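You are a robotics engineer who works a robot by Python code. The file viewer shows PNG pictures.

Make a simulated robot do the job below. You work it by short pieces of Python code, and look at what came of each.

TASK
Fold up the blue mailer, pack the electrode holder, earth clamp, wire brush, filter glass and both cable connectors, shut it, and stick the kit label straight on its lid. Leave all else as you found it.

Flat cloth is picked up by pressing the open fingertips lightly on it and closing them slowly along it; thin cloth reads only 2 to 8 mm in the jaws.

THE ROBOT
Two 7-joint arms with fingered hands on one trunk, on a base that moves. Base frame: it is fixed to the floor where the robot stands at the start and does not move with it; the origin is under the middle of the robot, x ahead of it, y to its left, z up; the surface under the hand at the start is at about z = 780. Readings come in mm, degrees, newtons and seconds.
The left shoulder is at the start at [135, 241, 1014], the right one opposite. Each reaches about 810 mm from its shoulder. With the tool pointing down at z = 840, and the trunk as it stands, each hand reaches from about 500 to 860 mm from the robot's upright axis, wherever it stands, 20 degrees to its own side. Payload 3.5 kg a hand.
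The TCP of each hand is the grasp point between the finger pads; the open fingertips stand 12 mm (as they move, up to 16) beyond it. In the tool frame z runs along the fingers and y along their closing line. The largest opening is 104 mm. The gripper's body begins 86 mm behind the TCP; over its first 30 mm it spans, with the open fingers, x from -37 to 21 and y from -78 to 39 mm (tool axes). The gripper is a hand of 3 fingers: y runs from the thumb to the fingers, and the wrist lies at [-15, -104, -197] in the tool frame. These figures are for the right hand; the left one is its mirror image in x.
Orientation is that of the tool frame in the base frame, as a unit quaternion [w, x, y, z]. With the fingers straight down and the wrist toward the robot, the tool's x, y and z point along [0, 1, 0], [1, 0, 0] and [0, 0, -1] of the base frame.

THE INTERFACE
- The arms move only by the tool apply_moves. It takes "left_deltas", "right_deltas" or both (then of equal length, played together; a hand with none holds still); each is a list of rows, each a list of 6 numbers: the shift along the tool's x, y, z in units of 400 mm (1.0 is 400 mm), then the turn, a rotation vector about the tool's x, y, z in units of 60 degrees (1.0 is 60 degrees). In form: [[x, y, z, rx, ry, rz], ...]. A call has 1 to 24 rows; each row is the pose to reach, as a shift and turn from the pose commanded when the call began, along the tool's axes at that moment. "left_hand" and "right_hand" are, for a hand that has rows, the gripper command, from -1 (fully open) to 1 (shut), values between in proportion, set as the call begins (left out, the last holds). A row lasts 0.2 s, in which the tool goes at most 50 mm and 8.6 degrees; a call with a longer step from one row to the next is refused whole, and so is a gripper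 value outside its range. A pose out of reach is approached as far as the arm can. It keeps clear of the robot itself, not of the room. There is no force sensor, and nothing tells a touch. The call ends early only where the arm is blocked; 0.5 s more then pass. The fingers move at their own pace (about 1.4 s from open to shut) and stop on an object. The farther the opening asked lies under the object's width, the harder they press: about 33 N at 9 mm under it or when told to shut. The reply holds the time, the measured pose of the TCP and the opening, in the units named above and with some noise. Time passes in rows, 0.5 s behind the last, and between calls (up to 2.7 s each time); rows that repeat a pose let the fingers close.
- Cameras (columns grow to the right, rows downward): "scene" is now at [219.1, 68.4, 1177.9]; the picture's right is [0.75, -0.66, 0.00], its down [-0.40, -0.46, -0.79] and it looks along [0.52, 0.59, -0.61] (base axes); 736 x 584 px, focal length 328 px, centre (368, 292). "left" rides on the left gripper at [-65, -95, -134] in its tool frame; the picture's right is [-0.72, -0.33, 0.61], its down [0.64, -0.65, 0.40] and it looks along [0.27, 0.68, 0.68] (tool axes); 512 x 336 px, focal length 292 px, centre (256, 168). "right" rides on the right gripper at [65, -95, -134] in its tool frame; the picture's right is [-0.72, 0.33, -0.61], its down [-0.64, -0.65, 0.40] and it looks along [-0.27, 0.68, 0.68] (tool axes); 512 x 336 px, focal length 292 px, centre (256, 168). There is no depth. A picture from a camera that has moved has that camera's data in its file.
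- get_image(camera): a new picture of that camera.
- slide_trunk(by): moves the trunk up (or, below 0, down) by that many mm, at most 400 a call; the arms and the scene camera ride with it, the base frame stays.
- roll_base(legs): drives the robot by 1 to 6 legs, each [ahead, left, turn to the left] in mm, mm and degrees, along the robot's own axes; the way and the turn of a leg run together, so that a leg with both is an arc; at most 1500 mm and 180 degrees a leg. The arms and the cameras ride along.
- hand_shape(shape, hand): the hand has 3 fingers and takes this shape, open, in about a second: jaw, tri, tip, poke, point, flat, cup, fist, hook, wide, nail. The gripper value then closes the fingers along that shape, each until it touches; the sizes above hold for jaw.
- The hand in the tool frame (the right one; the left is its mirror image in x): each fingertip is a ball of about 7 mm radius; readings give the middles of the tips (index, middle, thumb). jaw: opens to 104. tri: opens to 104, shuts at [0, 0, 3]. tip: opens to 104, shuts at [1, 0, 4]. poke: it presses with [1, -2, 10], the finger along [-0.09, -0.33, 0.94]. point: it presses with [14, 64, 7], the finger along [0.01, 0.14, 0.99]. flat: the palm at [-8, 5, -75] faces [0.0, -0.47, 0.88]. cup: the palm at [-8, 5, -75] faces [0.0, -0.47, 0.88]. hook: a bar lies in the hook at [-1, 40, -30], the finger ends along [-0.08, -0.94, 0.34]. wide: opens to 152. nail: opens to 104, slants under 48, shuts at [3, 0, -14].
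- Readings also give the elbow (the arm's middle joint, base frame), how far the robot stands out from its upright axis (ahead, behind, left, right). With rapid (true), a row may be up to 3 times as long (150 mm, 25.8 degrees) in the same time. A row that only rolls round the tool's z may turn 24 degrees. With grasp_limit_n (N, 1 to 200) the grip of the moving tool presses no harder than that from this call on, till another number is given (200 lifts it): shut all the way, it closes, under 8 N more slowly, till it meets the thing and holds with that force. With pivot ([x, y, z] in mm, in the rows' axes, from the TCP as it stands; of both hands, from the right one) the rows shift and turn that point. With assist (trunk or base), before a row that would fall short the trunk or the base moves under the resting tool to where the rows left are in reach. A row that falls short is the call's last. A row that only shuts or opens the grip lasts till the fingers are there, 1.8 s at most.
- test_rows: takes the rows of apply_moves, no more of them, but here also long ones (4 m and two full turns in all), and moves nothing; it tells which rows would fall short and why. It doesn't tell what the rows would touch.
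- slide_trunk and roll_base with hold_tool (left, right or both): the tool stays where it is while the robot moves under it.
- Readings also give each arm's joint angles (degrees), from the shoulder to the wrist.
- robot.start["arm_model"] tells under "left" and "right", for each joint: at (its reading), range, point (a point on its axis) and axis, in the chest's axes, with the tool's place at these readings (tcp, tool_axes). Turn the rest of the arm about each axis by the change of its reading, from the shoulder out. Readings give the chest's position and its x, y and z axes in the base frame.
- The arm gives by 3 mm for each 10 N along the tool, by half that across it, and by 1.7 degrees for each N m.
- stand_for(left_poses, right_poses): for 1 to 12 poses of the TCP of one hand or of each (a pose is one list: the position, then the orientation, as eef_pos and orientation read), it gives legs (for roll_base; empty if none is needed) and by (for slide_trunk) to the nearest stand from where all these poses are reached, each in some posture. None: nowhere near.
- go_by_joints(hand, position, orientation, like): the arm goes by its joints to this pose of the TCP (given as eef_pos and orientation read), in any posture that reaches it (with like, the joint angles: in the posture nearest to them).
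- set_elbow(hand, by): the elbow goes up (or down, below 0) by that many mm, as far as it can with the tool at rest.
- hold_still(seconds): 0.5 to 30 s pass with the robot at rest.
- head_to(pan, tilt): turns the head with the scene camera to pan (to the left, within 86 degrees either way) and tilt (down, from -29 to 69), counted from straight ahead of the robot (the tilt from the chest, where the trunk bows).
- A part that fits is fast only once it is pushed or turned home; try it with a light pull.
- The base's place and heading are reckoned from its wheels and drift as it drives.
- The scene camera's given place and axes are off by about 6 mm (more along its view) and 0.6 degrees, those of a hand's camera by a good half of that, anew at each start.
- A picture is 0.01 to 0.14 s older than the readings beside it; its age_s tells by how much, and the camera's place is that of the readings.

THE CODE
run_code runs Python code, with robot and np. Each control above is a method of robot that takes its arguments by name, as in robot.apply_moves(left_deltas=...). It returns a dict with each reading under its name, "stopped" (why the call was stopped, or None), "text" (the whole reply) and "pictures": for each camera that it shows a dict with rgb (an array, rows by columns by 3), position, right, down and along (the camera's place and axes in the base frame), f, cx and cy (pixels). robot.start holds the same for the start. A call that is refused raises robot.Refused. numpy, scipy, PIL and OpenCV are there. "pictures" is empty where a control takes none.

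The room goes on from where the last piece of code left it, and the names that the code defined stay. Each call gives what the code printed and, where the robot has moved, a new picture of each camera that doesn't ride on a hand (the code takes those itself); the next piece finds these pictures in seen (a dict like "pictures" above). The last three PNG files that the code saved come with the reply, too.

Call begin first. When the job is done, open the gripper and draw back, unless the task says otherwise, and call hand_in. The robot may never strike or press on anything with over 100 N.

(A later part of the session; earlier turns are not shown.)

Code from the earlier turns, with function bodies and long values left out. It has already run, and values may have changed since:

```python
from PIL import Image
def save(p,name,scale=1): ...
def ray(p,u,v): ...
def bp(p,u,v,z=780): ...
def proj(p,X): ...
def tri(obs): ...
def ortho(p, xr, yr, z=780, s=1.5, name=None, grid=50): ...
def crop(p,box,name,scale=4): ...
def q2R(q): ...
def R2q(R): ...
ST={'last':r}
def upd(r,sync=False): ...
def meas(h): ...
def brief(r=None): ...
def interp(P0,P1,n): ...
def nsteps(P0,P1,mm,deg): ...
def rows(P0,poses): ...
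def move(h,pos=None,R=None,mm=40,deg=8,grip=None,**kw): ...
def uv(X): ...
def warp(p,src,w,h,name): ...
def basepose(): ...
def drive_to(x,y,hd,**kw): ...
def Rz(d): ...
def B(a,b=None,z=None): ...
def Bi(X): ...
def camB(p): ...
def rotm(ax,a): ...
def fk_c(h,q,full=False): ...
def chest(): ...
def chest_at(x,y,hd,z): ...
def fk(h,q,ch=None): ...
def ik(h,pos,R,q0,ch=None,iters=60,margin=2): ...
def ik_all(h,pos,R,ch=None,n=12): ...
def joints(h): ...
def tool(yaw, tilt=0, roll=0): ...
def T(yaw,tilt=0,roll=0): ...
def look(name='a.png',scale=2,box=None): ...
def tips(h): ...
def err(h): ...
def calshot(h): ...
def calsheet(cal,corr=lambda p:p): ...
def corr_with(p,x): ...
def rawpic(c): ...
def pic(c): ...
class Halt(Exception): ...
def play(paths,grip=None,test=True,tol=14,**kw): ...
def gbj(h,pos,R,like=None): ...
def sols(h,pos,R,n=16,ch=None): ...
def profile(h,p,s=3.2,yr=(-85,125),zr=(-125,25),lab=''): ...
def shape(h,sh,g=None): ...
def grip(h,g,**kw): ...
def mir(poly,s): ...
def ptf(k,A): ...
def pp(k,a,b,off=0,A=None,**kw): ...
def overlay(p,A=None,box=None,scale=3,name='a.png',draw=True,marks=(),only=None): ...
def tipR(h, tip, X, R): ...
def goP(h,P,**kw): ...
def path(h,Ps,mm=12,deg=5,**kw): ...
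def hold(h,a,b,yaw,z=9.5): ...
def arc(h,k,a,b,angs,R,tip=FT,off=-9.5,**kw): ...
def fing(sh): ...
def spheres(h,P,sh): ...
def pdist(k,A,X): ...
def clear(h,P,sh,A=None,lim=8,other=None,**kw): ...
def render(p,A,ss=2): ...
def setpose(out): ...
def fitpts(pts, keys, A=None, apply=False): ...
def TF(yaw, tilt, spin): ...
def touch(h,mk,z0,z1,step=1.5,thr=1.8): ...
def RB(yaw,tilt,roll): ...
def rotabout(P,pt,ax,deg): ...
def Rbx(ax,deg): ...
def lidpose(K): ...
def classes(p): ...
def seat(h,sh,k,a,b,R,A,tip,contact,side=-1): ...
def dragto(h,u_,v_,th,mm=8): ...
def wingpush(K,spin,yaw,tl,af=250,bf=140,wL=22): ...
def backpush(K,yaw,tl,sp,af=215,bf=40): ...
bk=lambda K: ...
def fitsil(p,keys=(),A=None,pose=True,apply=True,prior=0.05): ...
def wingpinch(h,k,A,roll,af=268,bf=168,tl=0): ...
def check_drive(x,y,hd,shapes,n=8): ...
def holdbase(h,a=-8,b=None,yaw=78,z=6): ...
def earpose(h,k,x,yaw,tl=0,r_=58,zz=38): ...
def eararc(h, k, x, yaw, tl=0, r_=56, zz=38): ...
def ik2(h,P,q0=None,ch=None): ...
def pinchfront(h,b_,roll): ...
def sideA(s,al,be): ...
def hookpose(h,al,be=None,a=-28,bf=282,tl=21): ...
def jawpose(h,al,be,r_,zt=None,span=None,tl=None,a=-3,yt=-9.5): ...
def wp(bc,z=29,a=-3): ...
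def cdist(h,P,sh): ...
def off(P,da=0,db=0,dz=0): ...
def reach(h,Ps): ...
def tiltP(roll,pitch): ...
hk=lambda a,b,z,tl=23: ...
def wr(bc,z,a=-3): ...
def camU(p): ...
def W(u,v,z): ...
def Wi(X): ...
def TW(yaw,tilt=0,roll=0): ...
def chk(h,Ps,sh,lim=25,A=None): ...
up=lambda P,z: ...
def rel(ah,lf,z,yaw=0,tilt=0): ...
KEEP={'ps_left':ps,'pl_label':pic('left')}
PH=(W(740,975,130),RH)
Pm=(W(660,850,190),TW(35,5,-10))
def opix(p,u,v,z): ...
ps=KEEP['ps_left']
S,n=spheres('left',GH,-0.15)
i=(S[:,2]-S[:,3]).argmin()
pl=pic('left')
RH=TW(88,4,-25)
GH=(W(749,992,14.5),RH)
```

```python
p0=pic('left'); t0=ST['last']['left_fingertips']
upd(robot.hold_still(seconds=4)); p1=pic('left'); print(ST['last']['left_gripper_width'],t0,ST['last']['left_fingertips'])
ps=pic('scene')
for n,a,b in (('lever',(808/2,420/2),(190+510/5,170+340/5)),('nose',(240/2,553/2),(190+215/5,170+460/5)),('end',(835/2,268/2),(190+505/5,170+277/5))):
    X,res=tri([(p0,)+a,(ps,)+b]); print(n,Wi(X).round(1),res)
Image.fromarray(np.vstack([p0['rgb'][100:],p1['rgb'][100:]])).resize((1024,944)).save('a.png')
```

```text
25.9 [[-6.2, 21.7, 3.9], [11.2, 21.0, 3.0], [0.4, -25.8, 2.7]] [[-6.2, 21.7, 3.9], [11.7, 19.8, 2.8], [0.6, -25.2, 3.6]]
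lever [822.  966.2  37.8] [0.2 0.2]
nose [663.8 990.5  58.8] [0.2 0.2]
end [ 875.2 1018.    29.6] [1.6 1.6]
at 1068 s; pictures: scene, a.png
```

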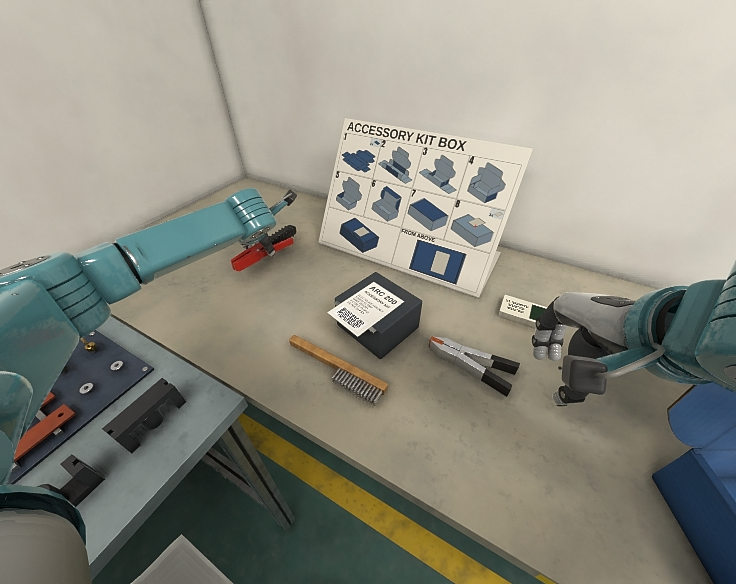

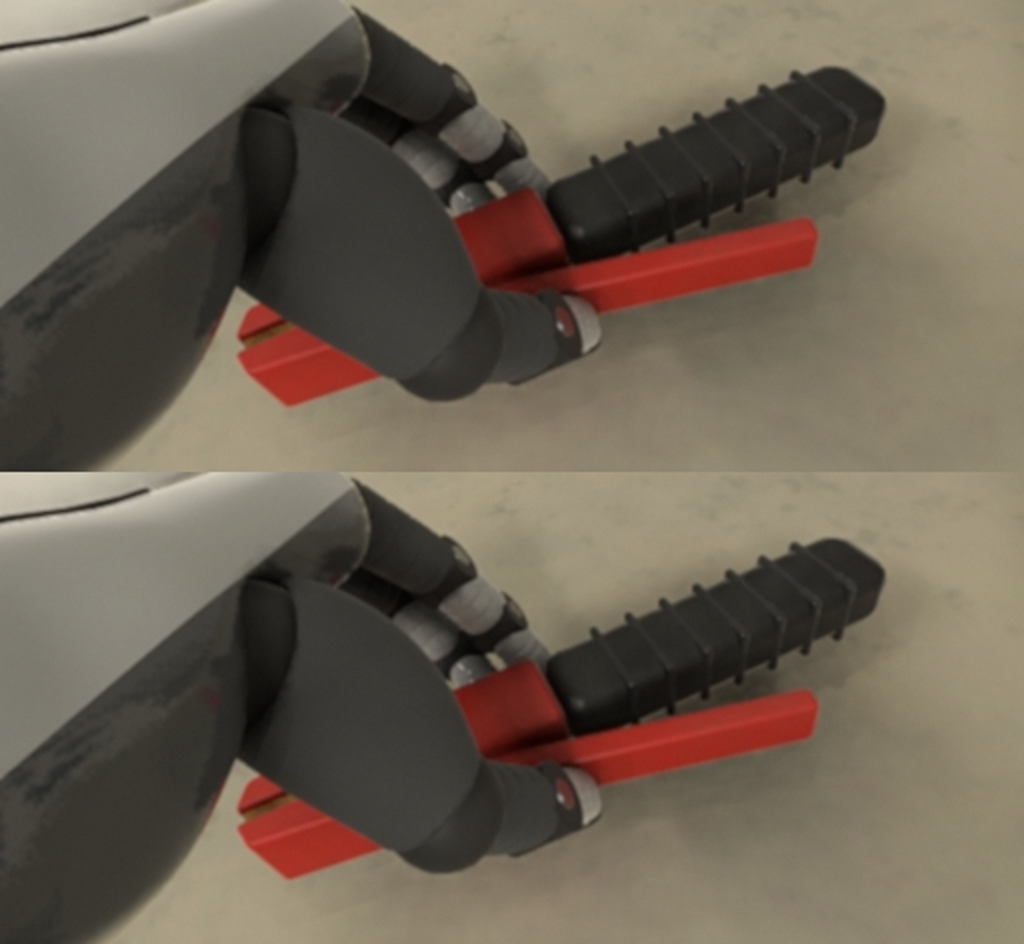

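```python
P1=(W(720,985,130),RH); P2=(W(650,930,190),TW(50,4,-25)); P3=(W(630,900,200),TW(10,4,-20))
print(reach('left',[P1,P2,P3]))
path('left',[up(GH,80)],mm=10,grip={'left':1},grasp_limit_n=200); path('left',[P1,P2,P3],mm=22,deg=5); print(ST['last']['left_gripper_width'],joints('left'))
save(pic('left'),'a.png',2)
ps=pic('scene'); ortho(camU(ps),(520,700),(520,800),798,4,'b.png',grid=20); ortho(camU(KEEP['pl_label']),(520,700),(520,800),798,4,'c.png',grid=20);
for yaw in (0,):
  for tl,ro in ((0,0),(0,20),(0,-20)):
    G=(W(590,660,13),TW(yaw,tl,ro)); print(tl,ro,reach('right',[up(G,150),G])[:200])
```

```text
ok
24.3 [ 63.5 102.2 -49.4 103.3 105.3 -45.8  18.6]
0 0 right hand would fall short: row 1, 2 (row 1: joint 2 at its end (1 is at the shoulder); short by 43.0 mm and 4.0 degrees; no clear posture reaches the last pose from here; it does with the base 71.0 
0 20 ok
0 -20 right hand would fall short: row 1, 2 (row 1: joint 2 at its end (1 is at the shoulder); short by 85.0 mm and 10.0 degrees; no clear posture reaches the last pose from here; it does with the base 0.0
at 1074 s; pictures: scene, a.png, b.png, c.png
```

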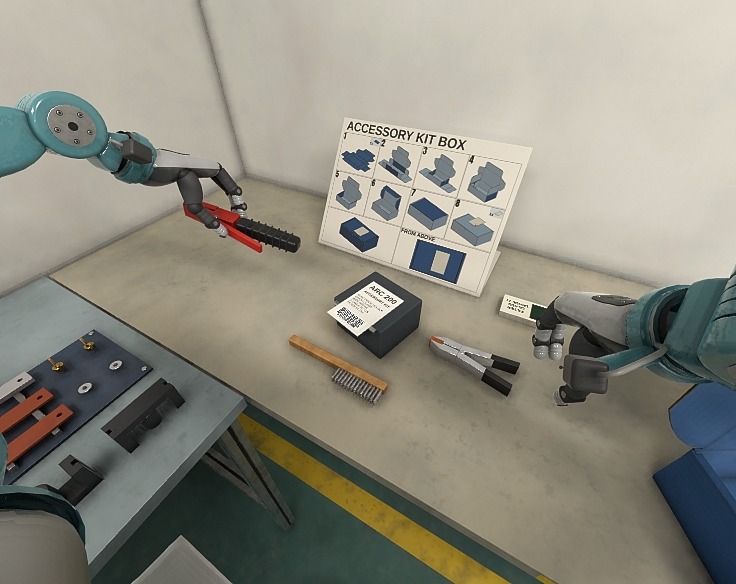

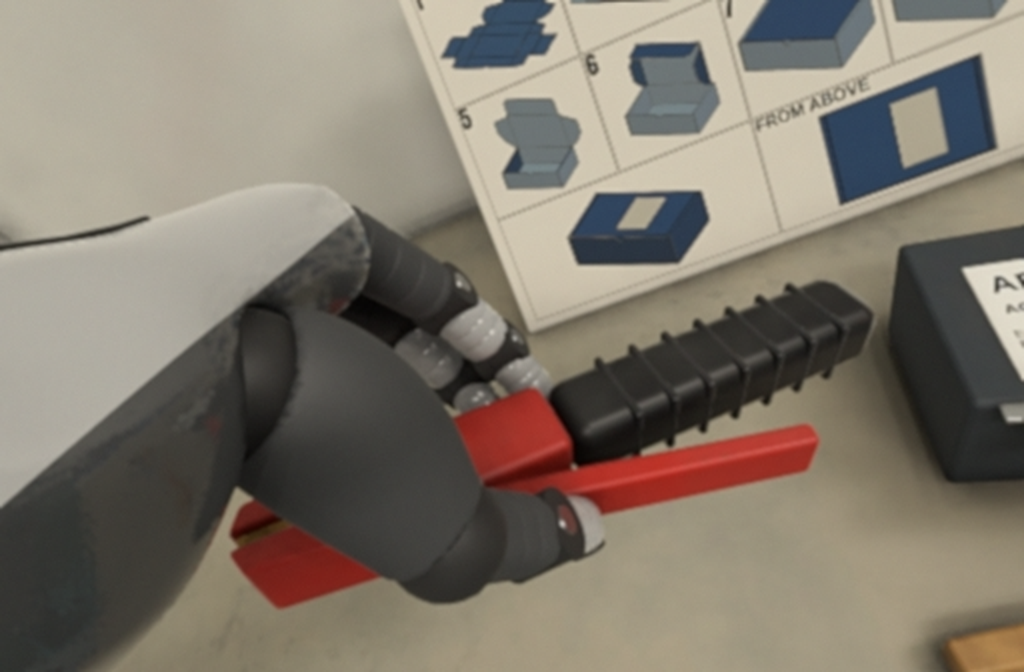

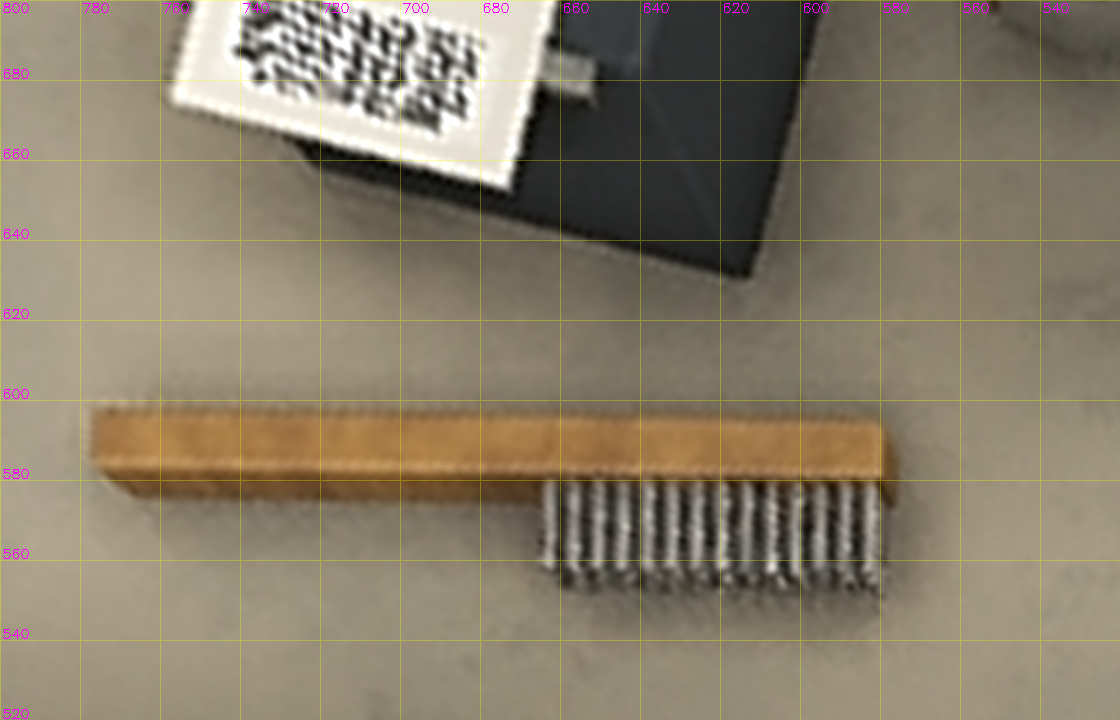

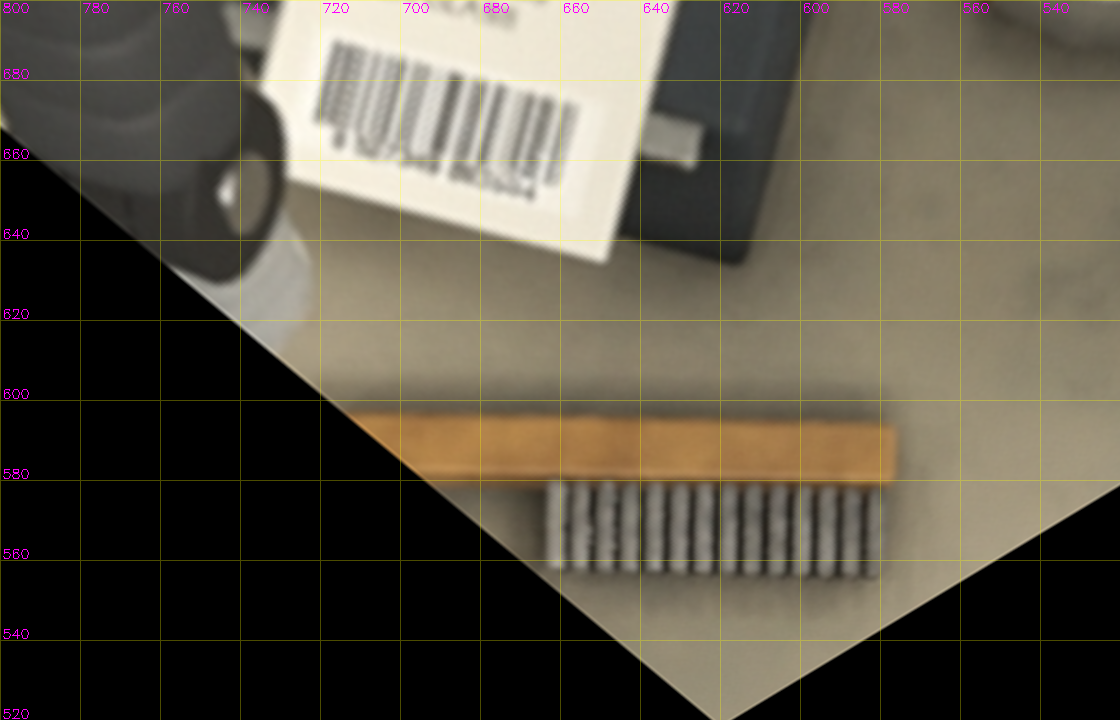

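```python
pl0=KEEP['pl_label']; ps0=KEEP['ps_left']
crop(ps0,(315,262,435,372),'a.png',10); crop(pl0,(230,135,400,310),'b.png',6)
```

```text
at 1074 s; pictures: a.png, b.png
```

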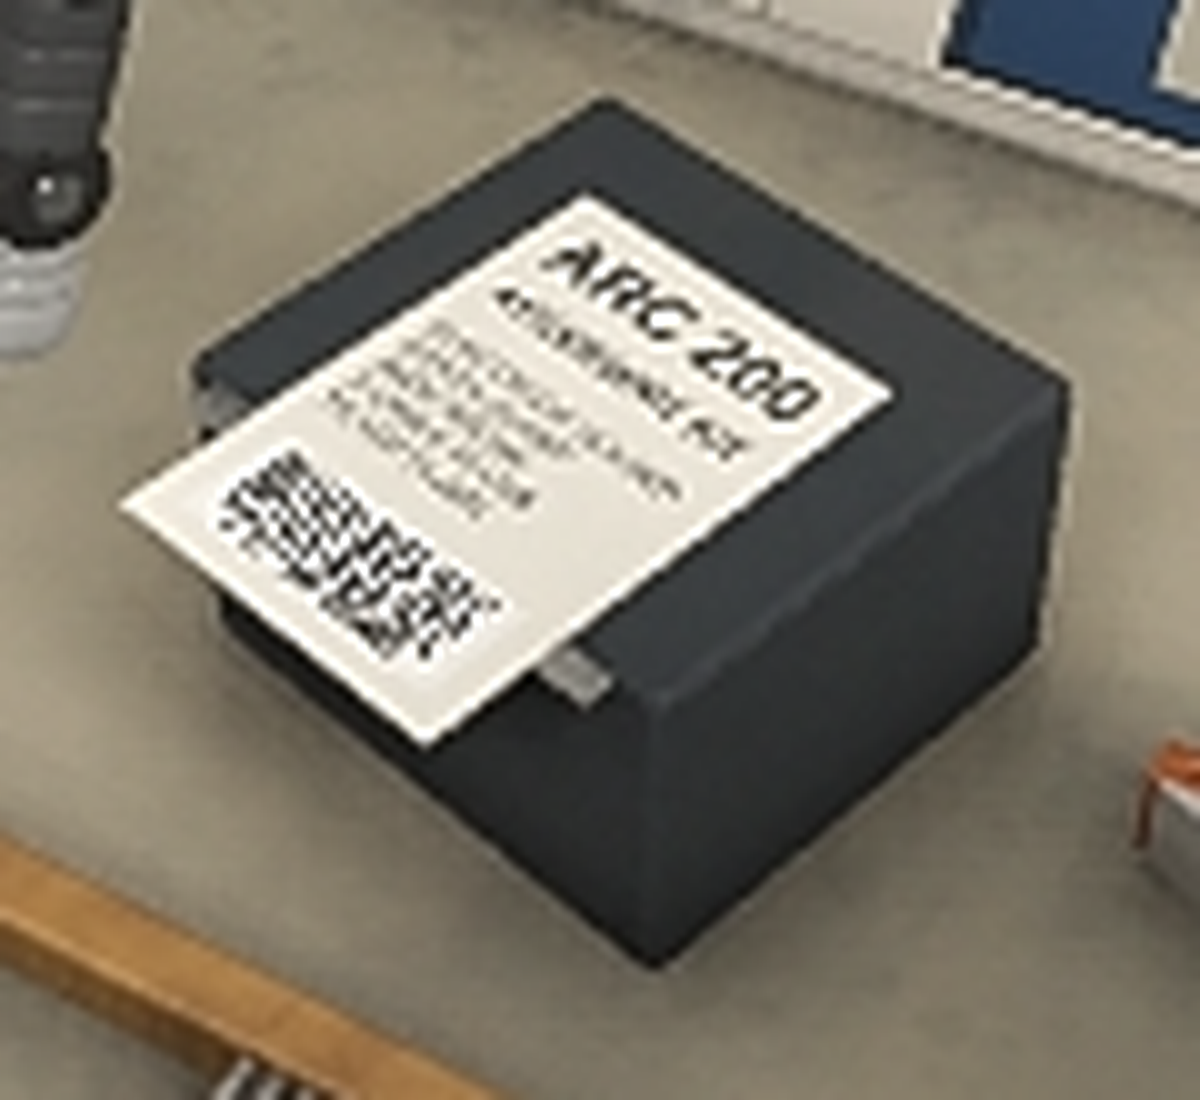

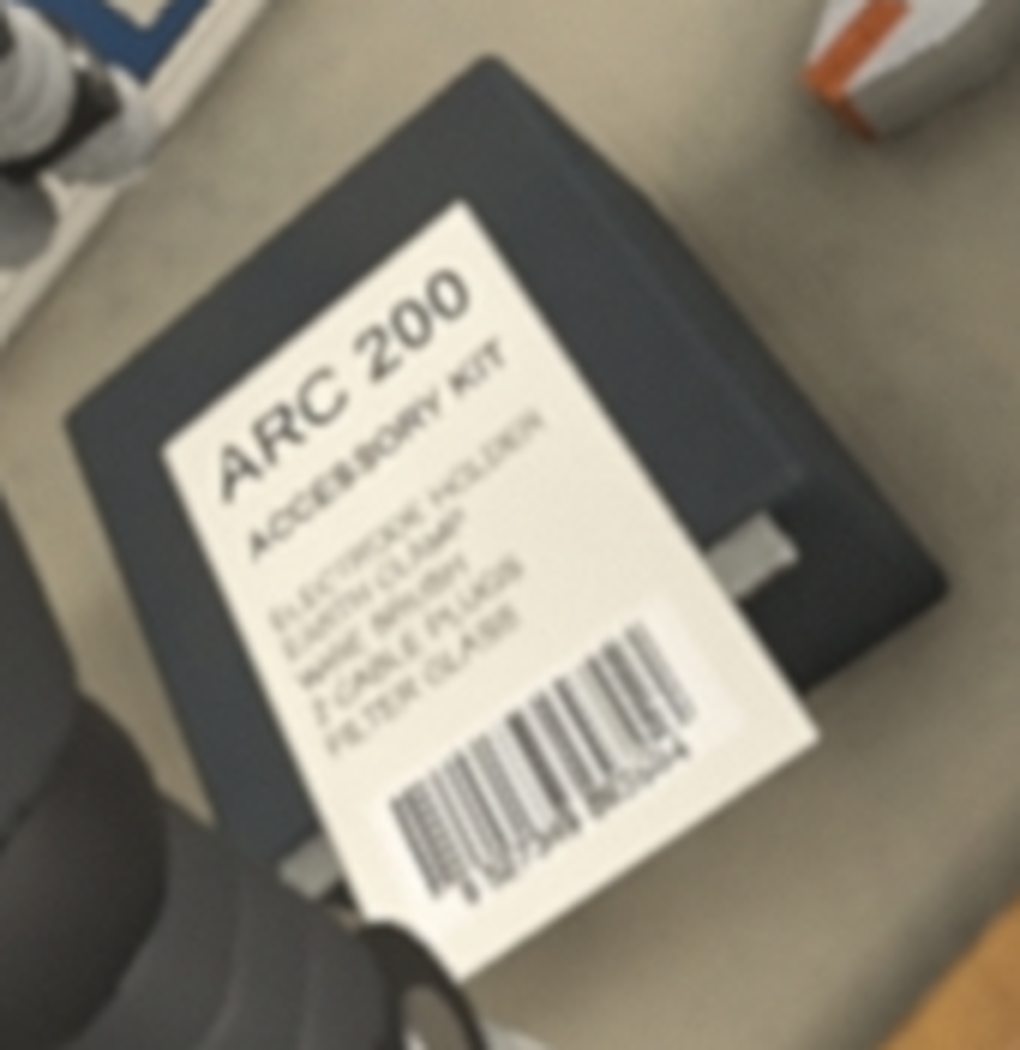

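```python
S_=lambda x,y:(ps0,315+x/10-0.5,262+y/10-0.5); L_=lambda x,y:(pl0,230+x/6-0.5,135+y/6-0.5)
LAB={}
for n,a,b in (('TL',(587,193),(162,450)),('TR',(896,395),(462,197)),('BR',(425,748),(820,741)),('BL',(117,508),(462,982)),('plateR',(590,708),(798,556)),('dBR',(1068,378),(490,55)),('dBL',(605,97),(66,420)),('dFRbot',(655,970),(948,590))):
    X,res=tri([S_(*a),L_(*b)]); LAB[n]=Wi(X); print(n,Wi(X).round(1),res)
print(np.linalg.norm(LAB['TL']-LAB['TR']),np.linalg.norm(LAB['BL']-LAB['BR']),np.linalg.norm(LAB['TL']-LAB['BL']),np.linalg.norm(LAB['TR']-LAB['BR']))
```

```text
TL [732.8 685.1  87.7] [0.7 0.7]
TR [715.1 612.9  86. ] [0.9 0.9]
BR [609.4 643.7  80.8] [0.6 0.6]
BL [615.1 701.8 100.6] [3.7 3.7]
plateR [628.6 625.2  81.7] [0.1 0.1]
dBR [731.6 588.6  86.9] [0.4 0.4]
dBL [757.3 695.5  88.9] [0.4 0.4]
dFRbot [636.7 615.4   9.7] [0.5 0.5]
74.3302985508389 61.632695547719166 119.52397299168683 110.20811201754384
at 1074 s; pictures: none, as the robot has not moved
```

```python
def boxdist(S,o,ax,half):
    q=np.abs((S[:,:3]-o)@ax)-half; return np.linalg.norm(np.maximum(q,0),axis=1)+np.minimum(q.max(1),0)-S[:,3]
AXD=Rz(-14.5)
def dclear(h,P,sh):
    S,n=spheres(h,P,sh); S=S.copy(); S[:,:3]=np.array([Wi(B(x)) for x in S[:,:3]]); out=[]
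    for nm,o,half in (('disp',(696,654,43),(52,58,44)),('label',(671,665,85),(57,38,2))):
        d=boxdist(S,np.array(o,float),AXD,np.array(half,float)); i=d.argmin(); out.append(f'{nm}:{n[i]}:{d[i]:.0f}')
    d=S[:,2]-S[:,3]; out.append(f'table:{n[d.argmin()]}:{d.min():.0f}')
    return ' '.join(out)
for tl,ro in ((5,20),(8,25)):
    G=(W(577,590,15),TW(0,tl,ro)); print(tl,ro,reach('right',[(W(540,540,110),G[1]),(W(572,580,50),G[1]),G])[:200],dclear('right',G,-0.05),'|',dclear('right',(W(572,580,50),G[1]),-0.05))
```

```text
5 20 ok disp:idxT:18 label:idxP:54 table:thT:2 | disp:idxT:28 label:idxM:54 table:thT:37
8 25 ok disp:idxT:19 label:idxP:57 table:thT:1 | disp:idxT:29 label:idxM:55 table:thT:36
at 1074 s; pictures: scene
```

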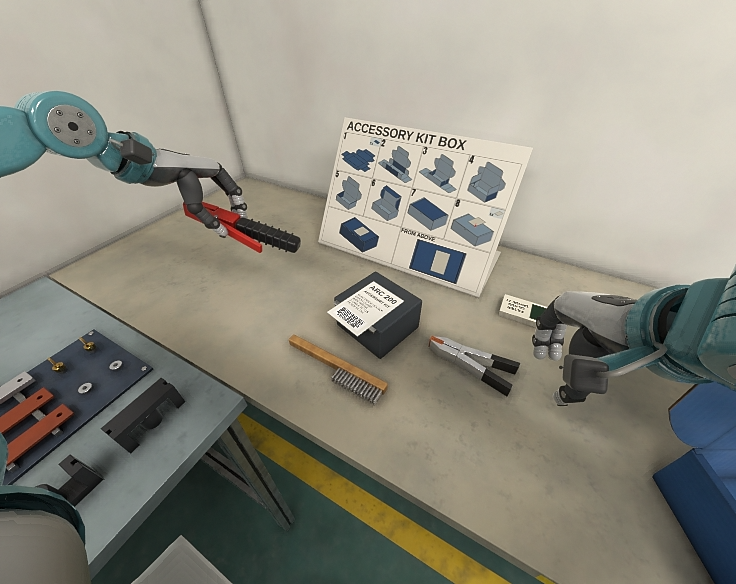

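```python
RB=TW(-1,3,20); G=(W(576,598,14),RB); print(dclear('right',G,-0.05))
path('right',[(W(560,530,120),RB),(W(573,585,50),RB)],mm=25,deg=6,grip={'right':-0.05})
pr=pic('right'); save(pr,'a.png',2); ortho(camU(pr),(520,700),(520,800),798,4,'b.png',grid=20); print([Wi(B(t)).round(1) for t in tips('right')])
```

```text
disp:idxM:13 label:idxP:47 table:midT:1
[array([609.6, 591.9,  51.2]), array([609.3, 575.2,  44.9]), array([540.2, 588. ,  46.3])]
at 1077 s; pictures: scene, a.png, b.png
```

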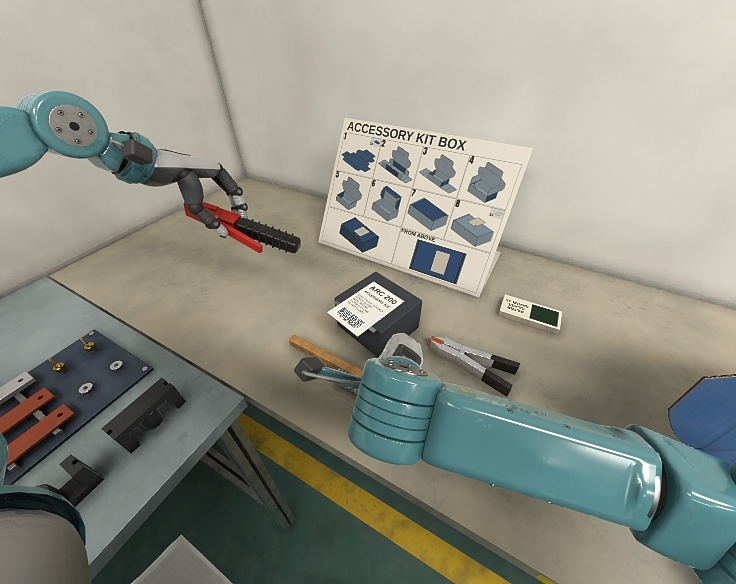

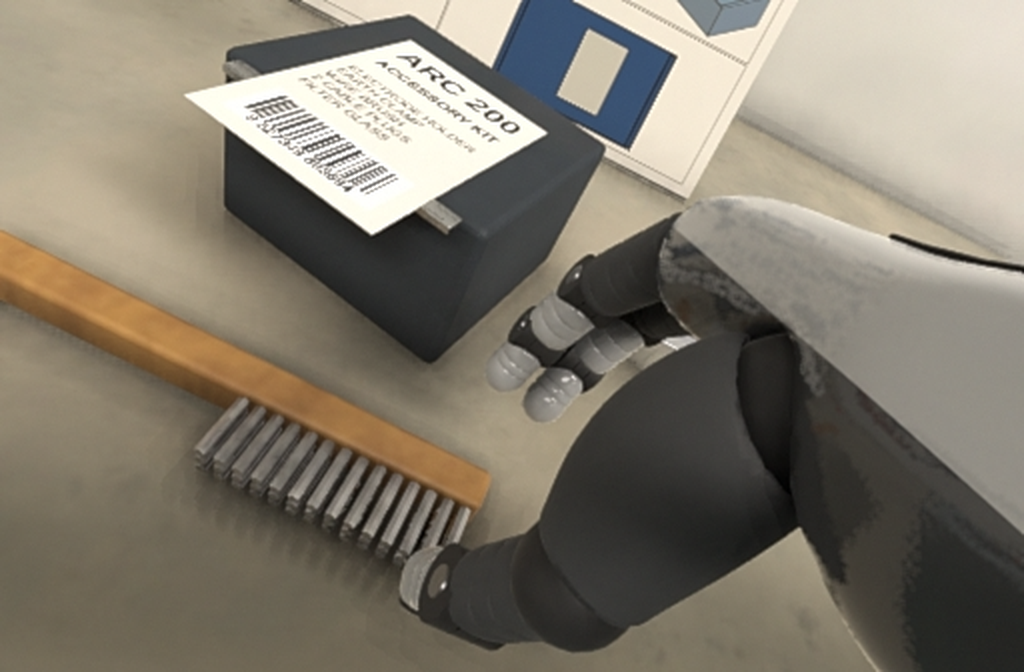

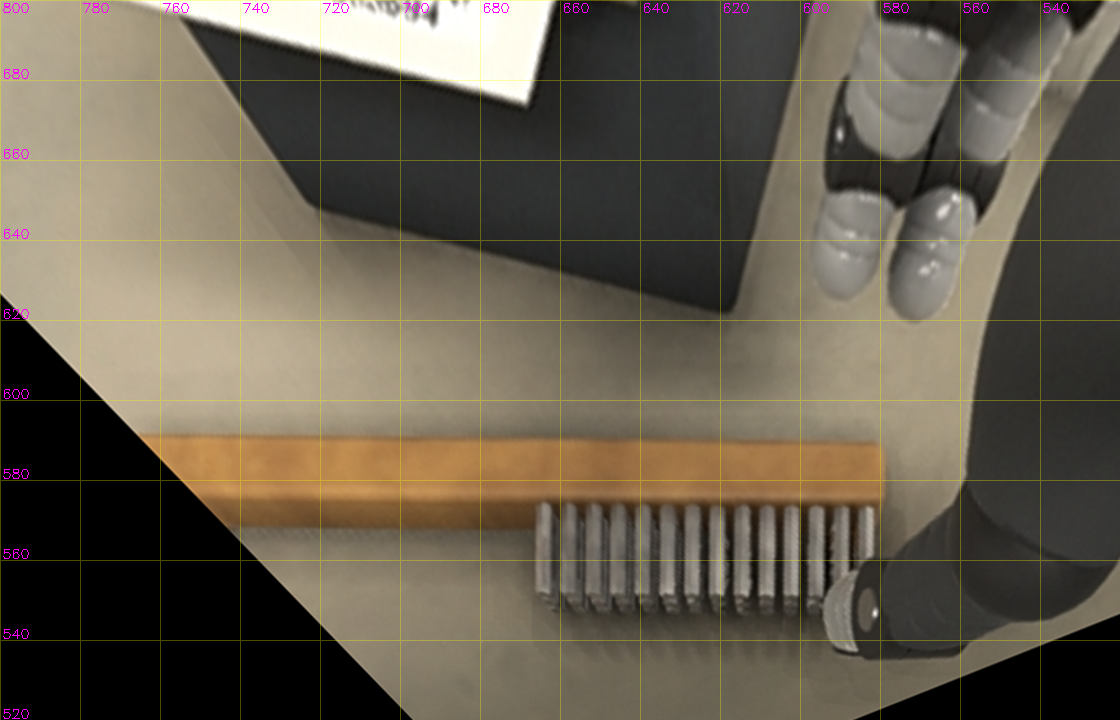

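```python
KEEP['pr_label']=pr
G=(W(573,599,14),RB)
path('right',[(W(573,594,30),RB),G],mm=8); grip('right',1,grasp_limit_n=15); upd(robot.hold_still(seconds=0.4)); print(ST['last']['right_gripper_width'],err('right'))
G2=(W(573,459,14.5),RB)
path('right',[G2],mm=12); print(ST['last']['right_gripper_width'],err('right'))
grip('right',-0.05); path('right',[up(G2,45),(W(578,490,55),RB)],mm=12)
pr=pic('right'); save(pr,'a.png',2); ortho(camU(pr),(520,700),(400,680),796,4,'b.png',grid=20); print(ST['last']['left_gripper_width'])
```

```text
Traceback (most recent call last):
  File "code153", line 4, in <module>
    path('right',[(W(573,594,30),RB),G],mm=8); grip('right',1,grasp_limit_n=15); upd(robot.hold_still(seconds=0.4)); print(ST['last']['right_gripper_width'],err('right'))
                                                                                     ~~~~~~~~~~~~~~~~^^^^^^^^^^^^^
Refused: 0.4 is not a number from 0.5 to 30
at 1080 s; pictures: scene
```

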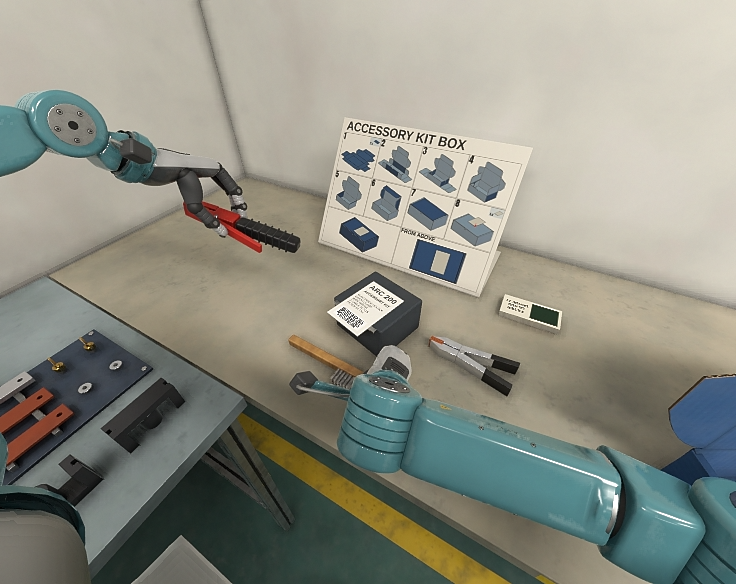

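```python
upd(robot.hold_still(seconds=0.5)); w=ST['last']['right_gripper_width']; print(w,err('right')); assert w>20
G2=(W(573,459,14.5),RB)
path('right',[G2],mm=12); print(ST['last']['right_gripper_width'],err('right'))
grip('right',-0.05); path('right',[up(G2,45),(W(578,490,55),RB)],mm=12)
pr=pic('right'); save(pr,'a.png',2); ortho(camU(pr),(520,700),(400,680),796,4,'b.png',grid=20); print(ST['last']['left_gripper_width'])
```

```text
35.2 (array([ 1.6, -2.3,  1. ]), array([-0.5, -0.2,  0. ]))
31.2 (array([ 1.1,  0.7, -0.3]), array([-0.4,  0.1,  0.1]))
24.3
at 1087 s; pictures: scene, a.png, b.png
```

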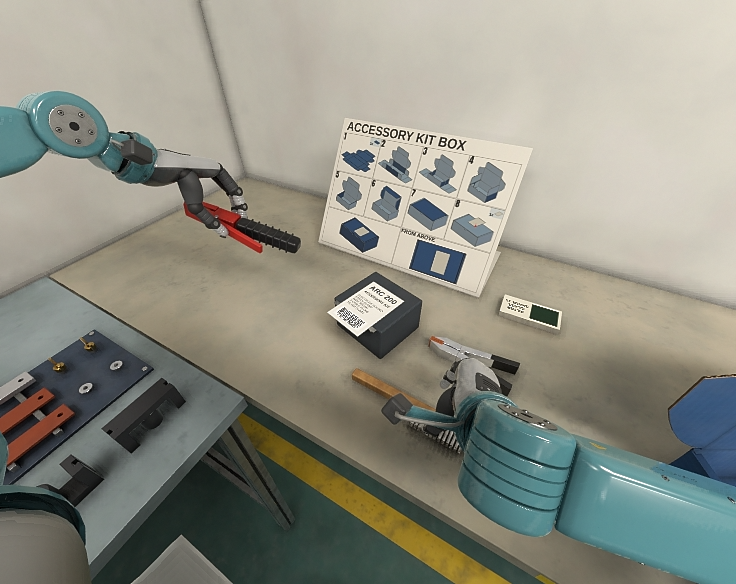

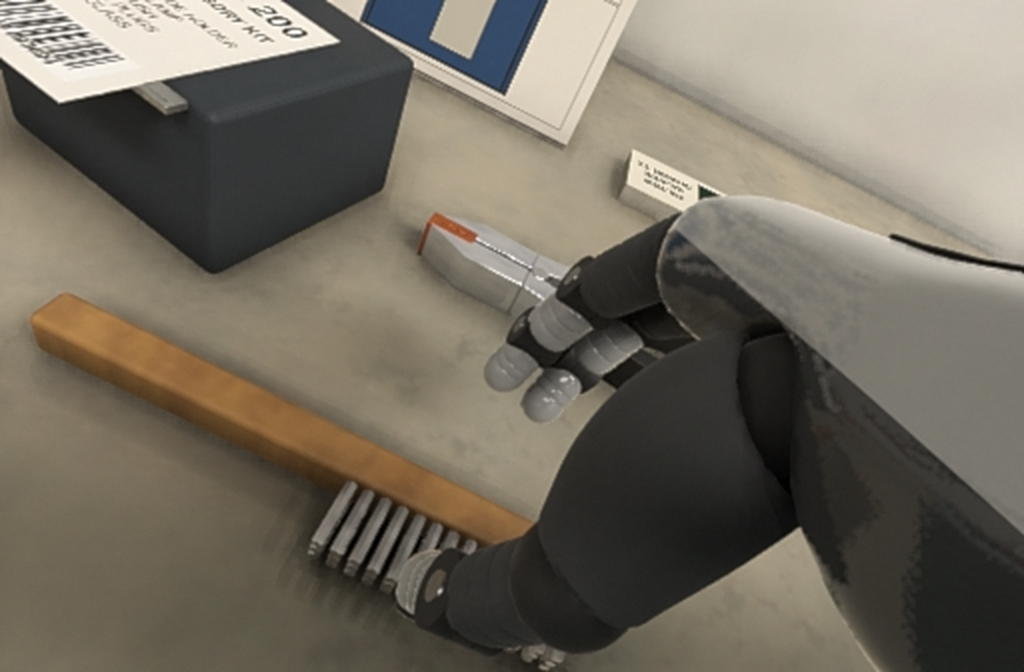

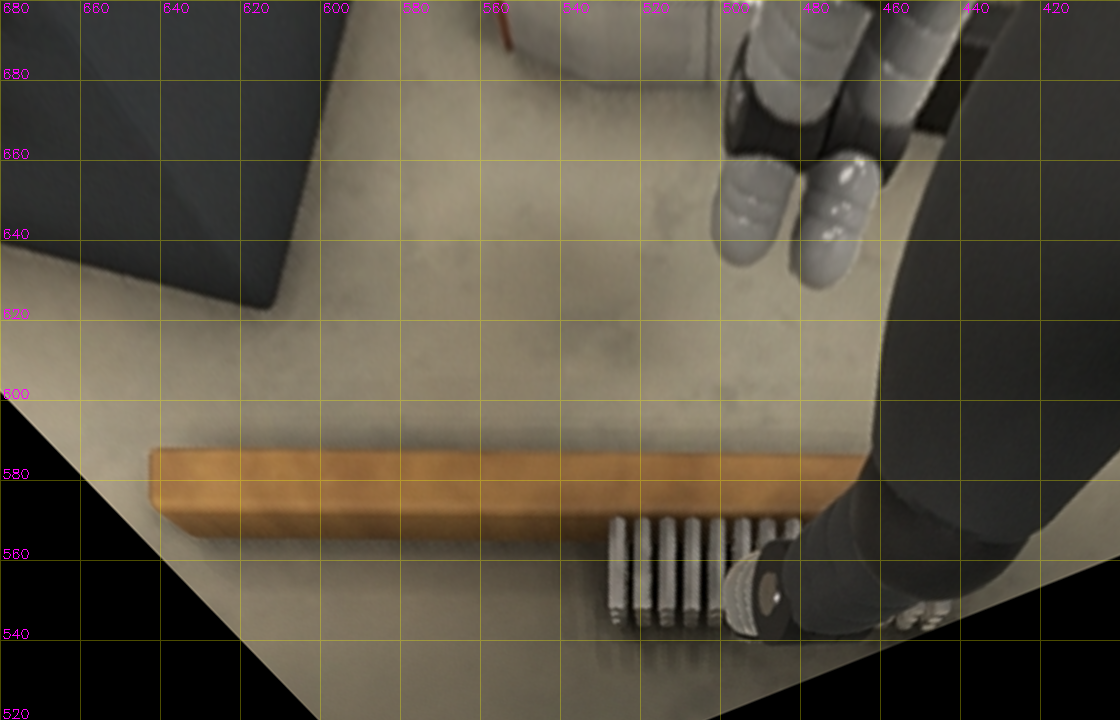

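```python
RB=TW(-1,0,12); G=(W(579.5,543,13),RB); print(dclear('right',G,0.3),reach('right',[up(G,45),G])[:200])
path('right',[up(G,45)],mm=15,grip={'right':0.3}); path('right',[G],mm=8); print([Wi(B(t)).round(1) for t in tips('right')])
grip('right',1,grasp_limit_n=20); upd(robot.hold_still(seconds=0.5)); print(ST['last']['right_gripper_width'],err('right'))
path('right',[up(G,35)],mm=6); print(ST['last']['right_gripper_width']); save(pic('right'),'a.png',2)
```

```text
disp:idxM:59 label:idxP:91 table:midT:-0 ok
[array([606.1, 549. ,  10.7]), array([605.7, 532.5,   7.4]), array([555. , 544.2,  10.7])]
9.0 (array([ 0.8, -0.6, -0.2]), array([-0.2, -0. , -0.2]))
8.6
at 1092 s; pictures: scene, a.png
```

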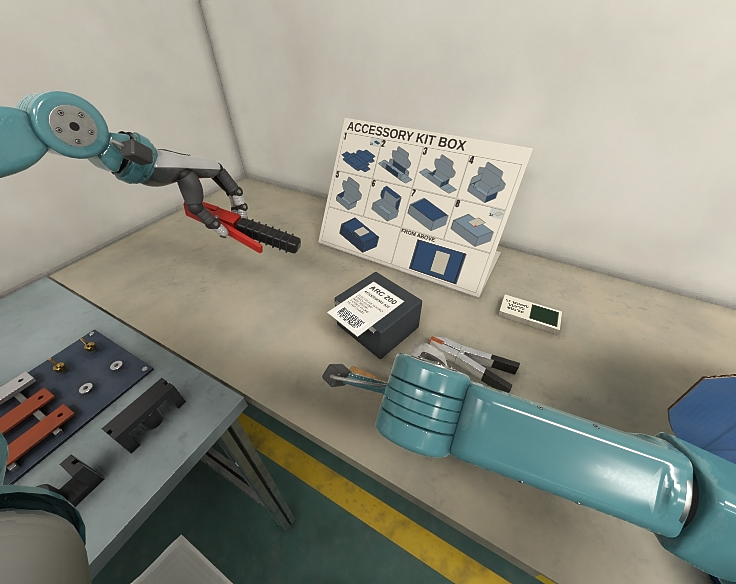

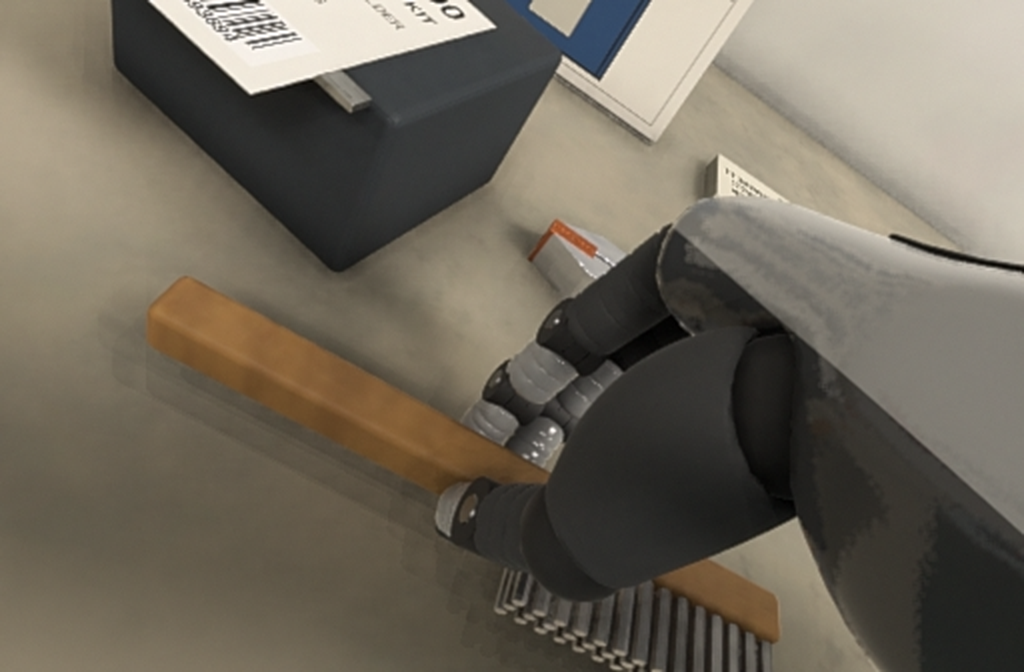

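```python
path('right',[(W(575,480,50),RB),(W(590,430,165),RB)],mm=20)
PL=rel(480,330,200); PL=(PL[0],TW(0,4,-20)); print(reach('left',[PL])); path('left',[PL],mm=20,deg=5)
X=W(30,406,0); drive_to(X[0],X[1],23.7)
PR=(rel(480,-130,180)[0],RB); print(reach('right',[PR]),chk('right',[PR],0.8,50)); path('right',[PR],mm=20,deg=5)
print(ST['last']['left_gripper_width'],ST['last']['right_gripper_width'])
X=W(30,-200,0); print(check_drive(X[0],X[1],23.7,{'left':0.5,'right':0.8},n=20))
upd(robot.head_to(pan=0,tilt=40)); save(pic('left'),'a.png',2)
```

```text
ok
ok []
24.3 8.6
set()
at 1103 s; pictures: scene, a.png
```

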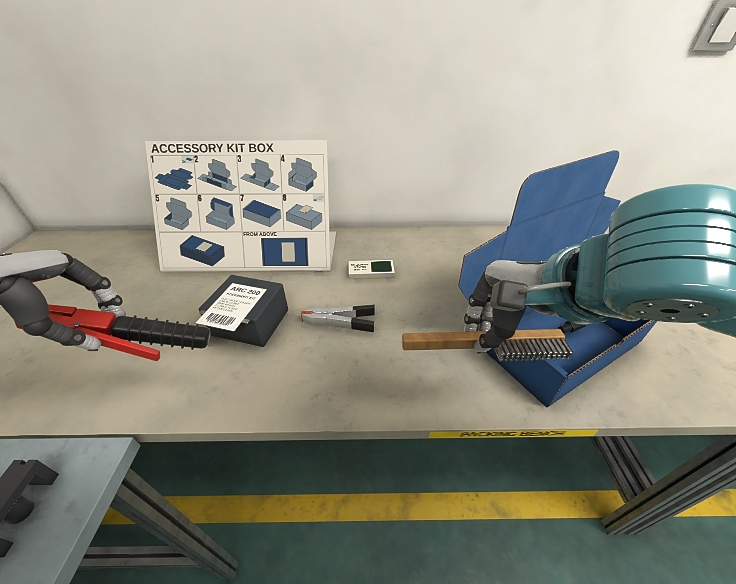

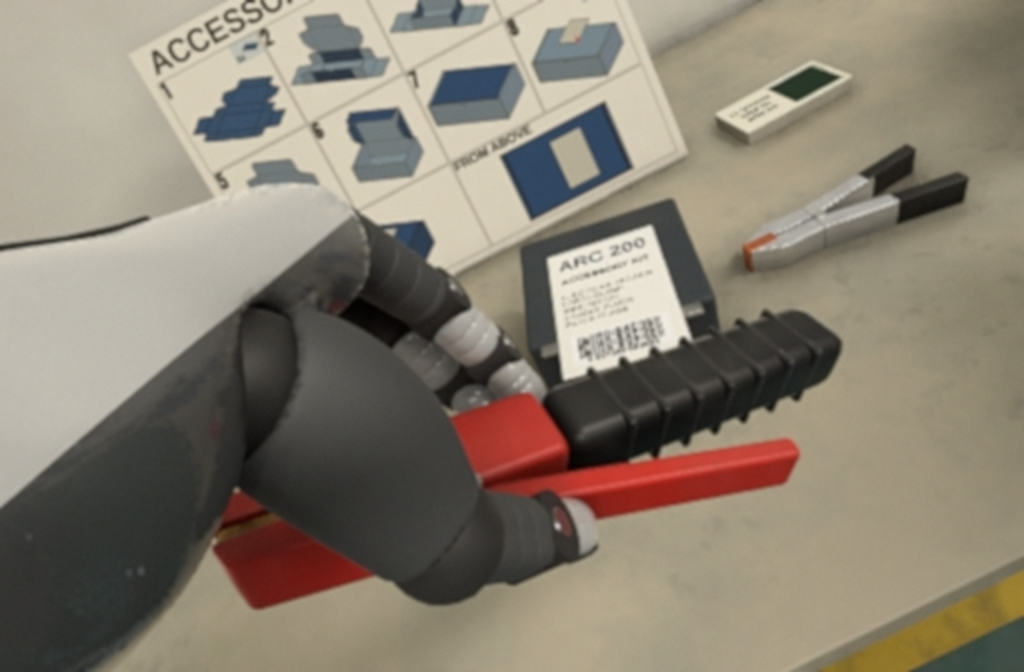

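```python
RH2=TW(0,3,-14); D=(W(575,520,15.5),RH2)
print(reach('left',[(W(560,540,170),RH2),up(D,70),D]),dclear('left',D,0.2),dclear('left',up(D,100),0.2))
path('left',[(W(555,540,180),RH2),up(D,75)],mm=20,deg=4); save(pic('left'),'a.png',2)
path('left',[D],mm=6); print(err('left'),ST['last']['left_gripper_width']); save(pic('left'),'b.png',2)
```

```text
ok disp:palm:56 label:palm:76 table:midT:3 disp:midM:75 label:midM:98 table:midT:88
(array([-1.2,  0.6,  1.4]), array([-0.7,  0. ,  0.2])) 24.6
at 1109 s; pictures: scene, a.png, b.png
```

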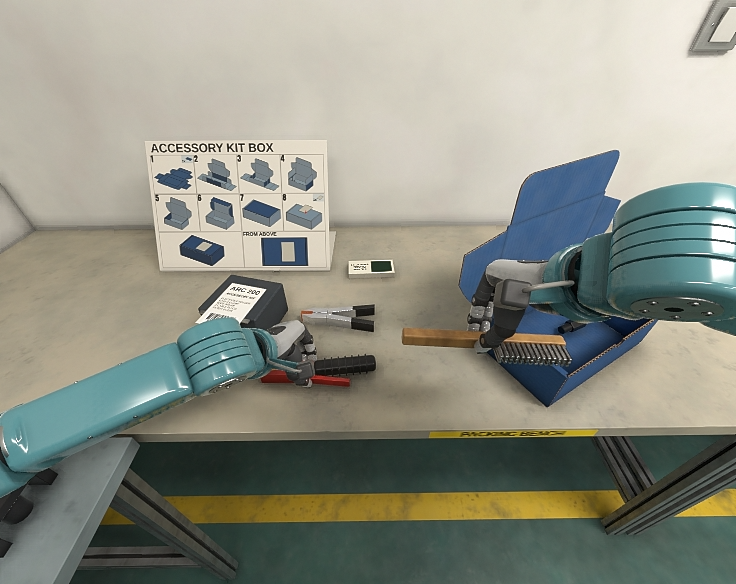

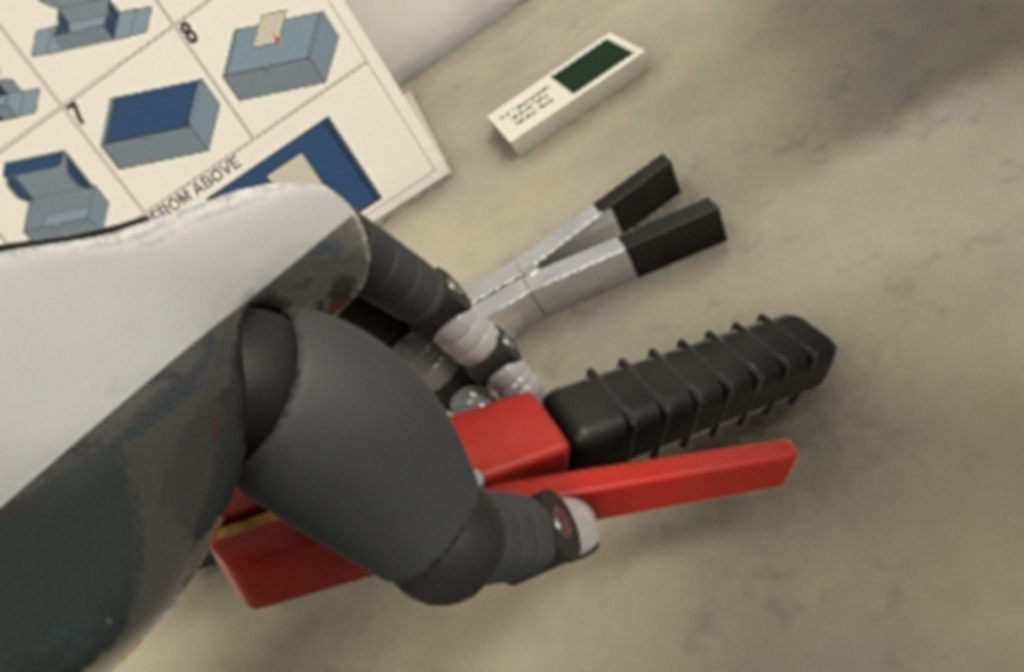

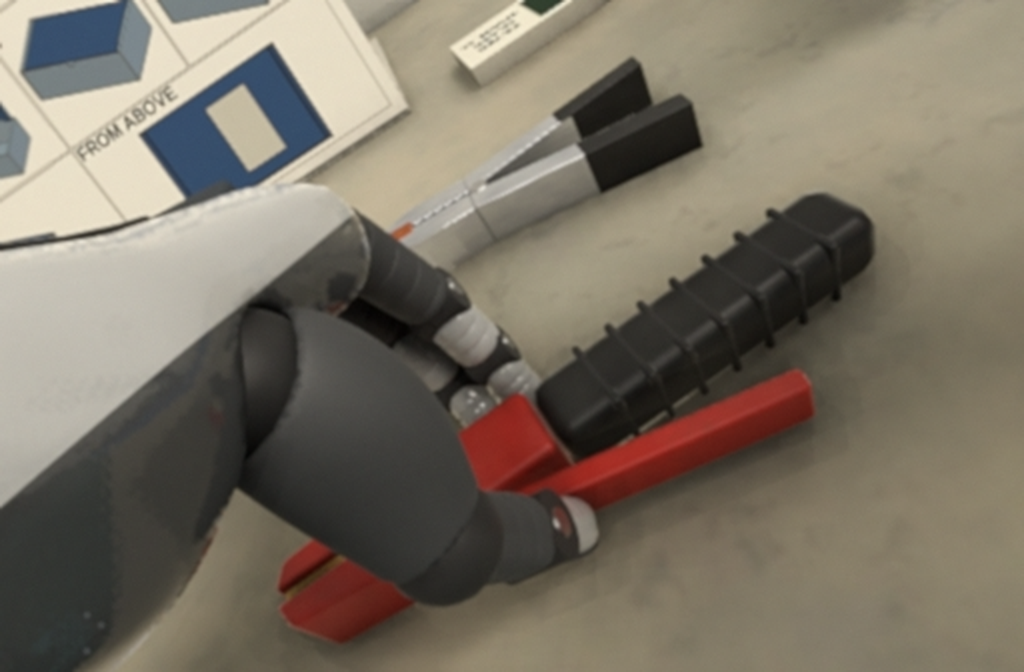

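```python
grip('left',-0.25); path('left',[up(D,50)],mm=10)
pl=pic('left'); ortho(camU(pl),(520,660),(380,640),802,4,'a.png',grid=20); print([Wi(B(t)).round(1) for t in tips('left')])
ps=pic('scene'); crop(ps,(380,300,600,400),'b.png',5)
```

```text
[array([615.7, 513.1,  49.7]), array([615.2, 529.2,  46.4]), array([534.8, 517.2,  45.5])]
at 1113 s; pictures: scene, a.png, b.png
```

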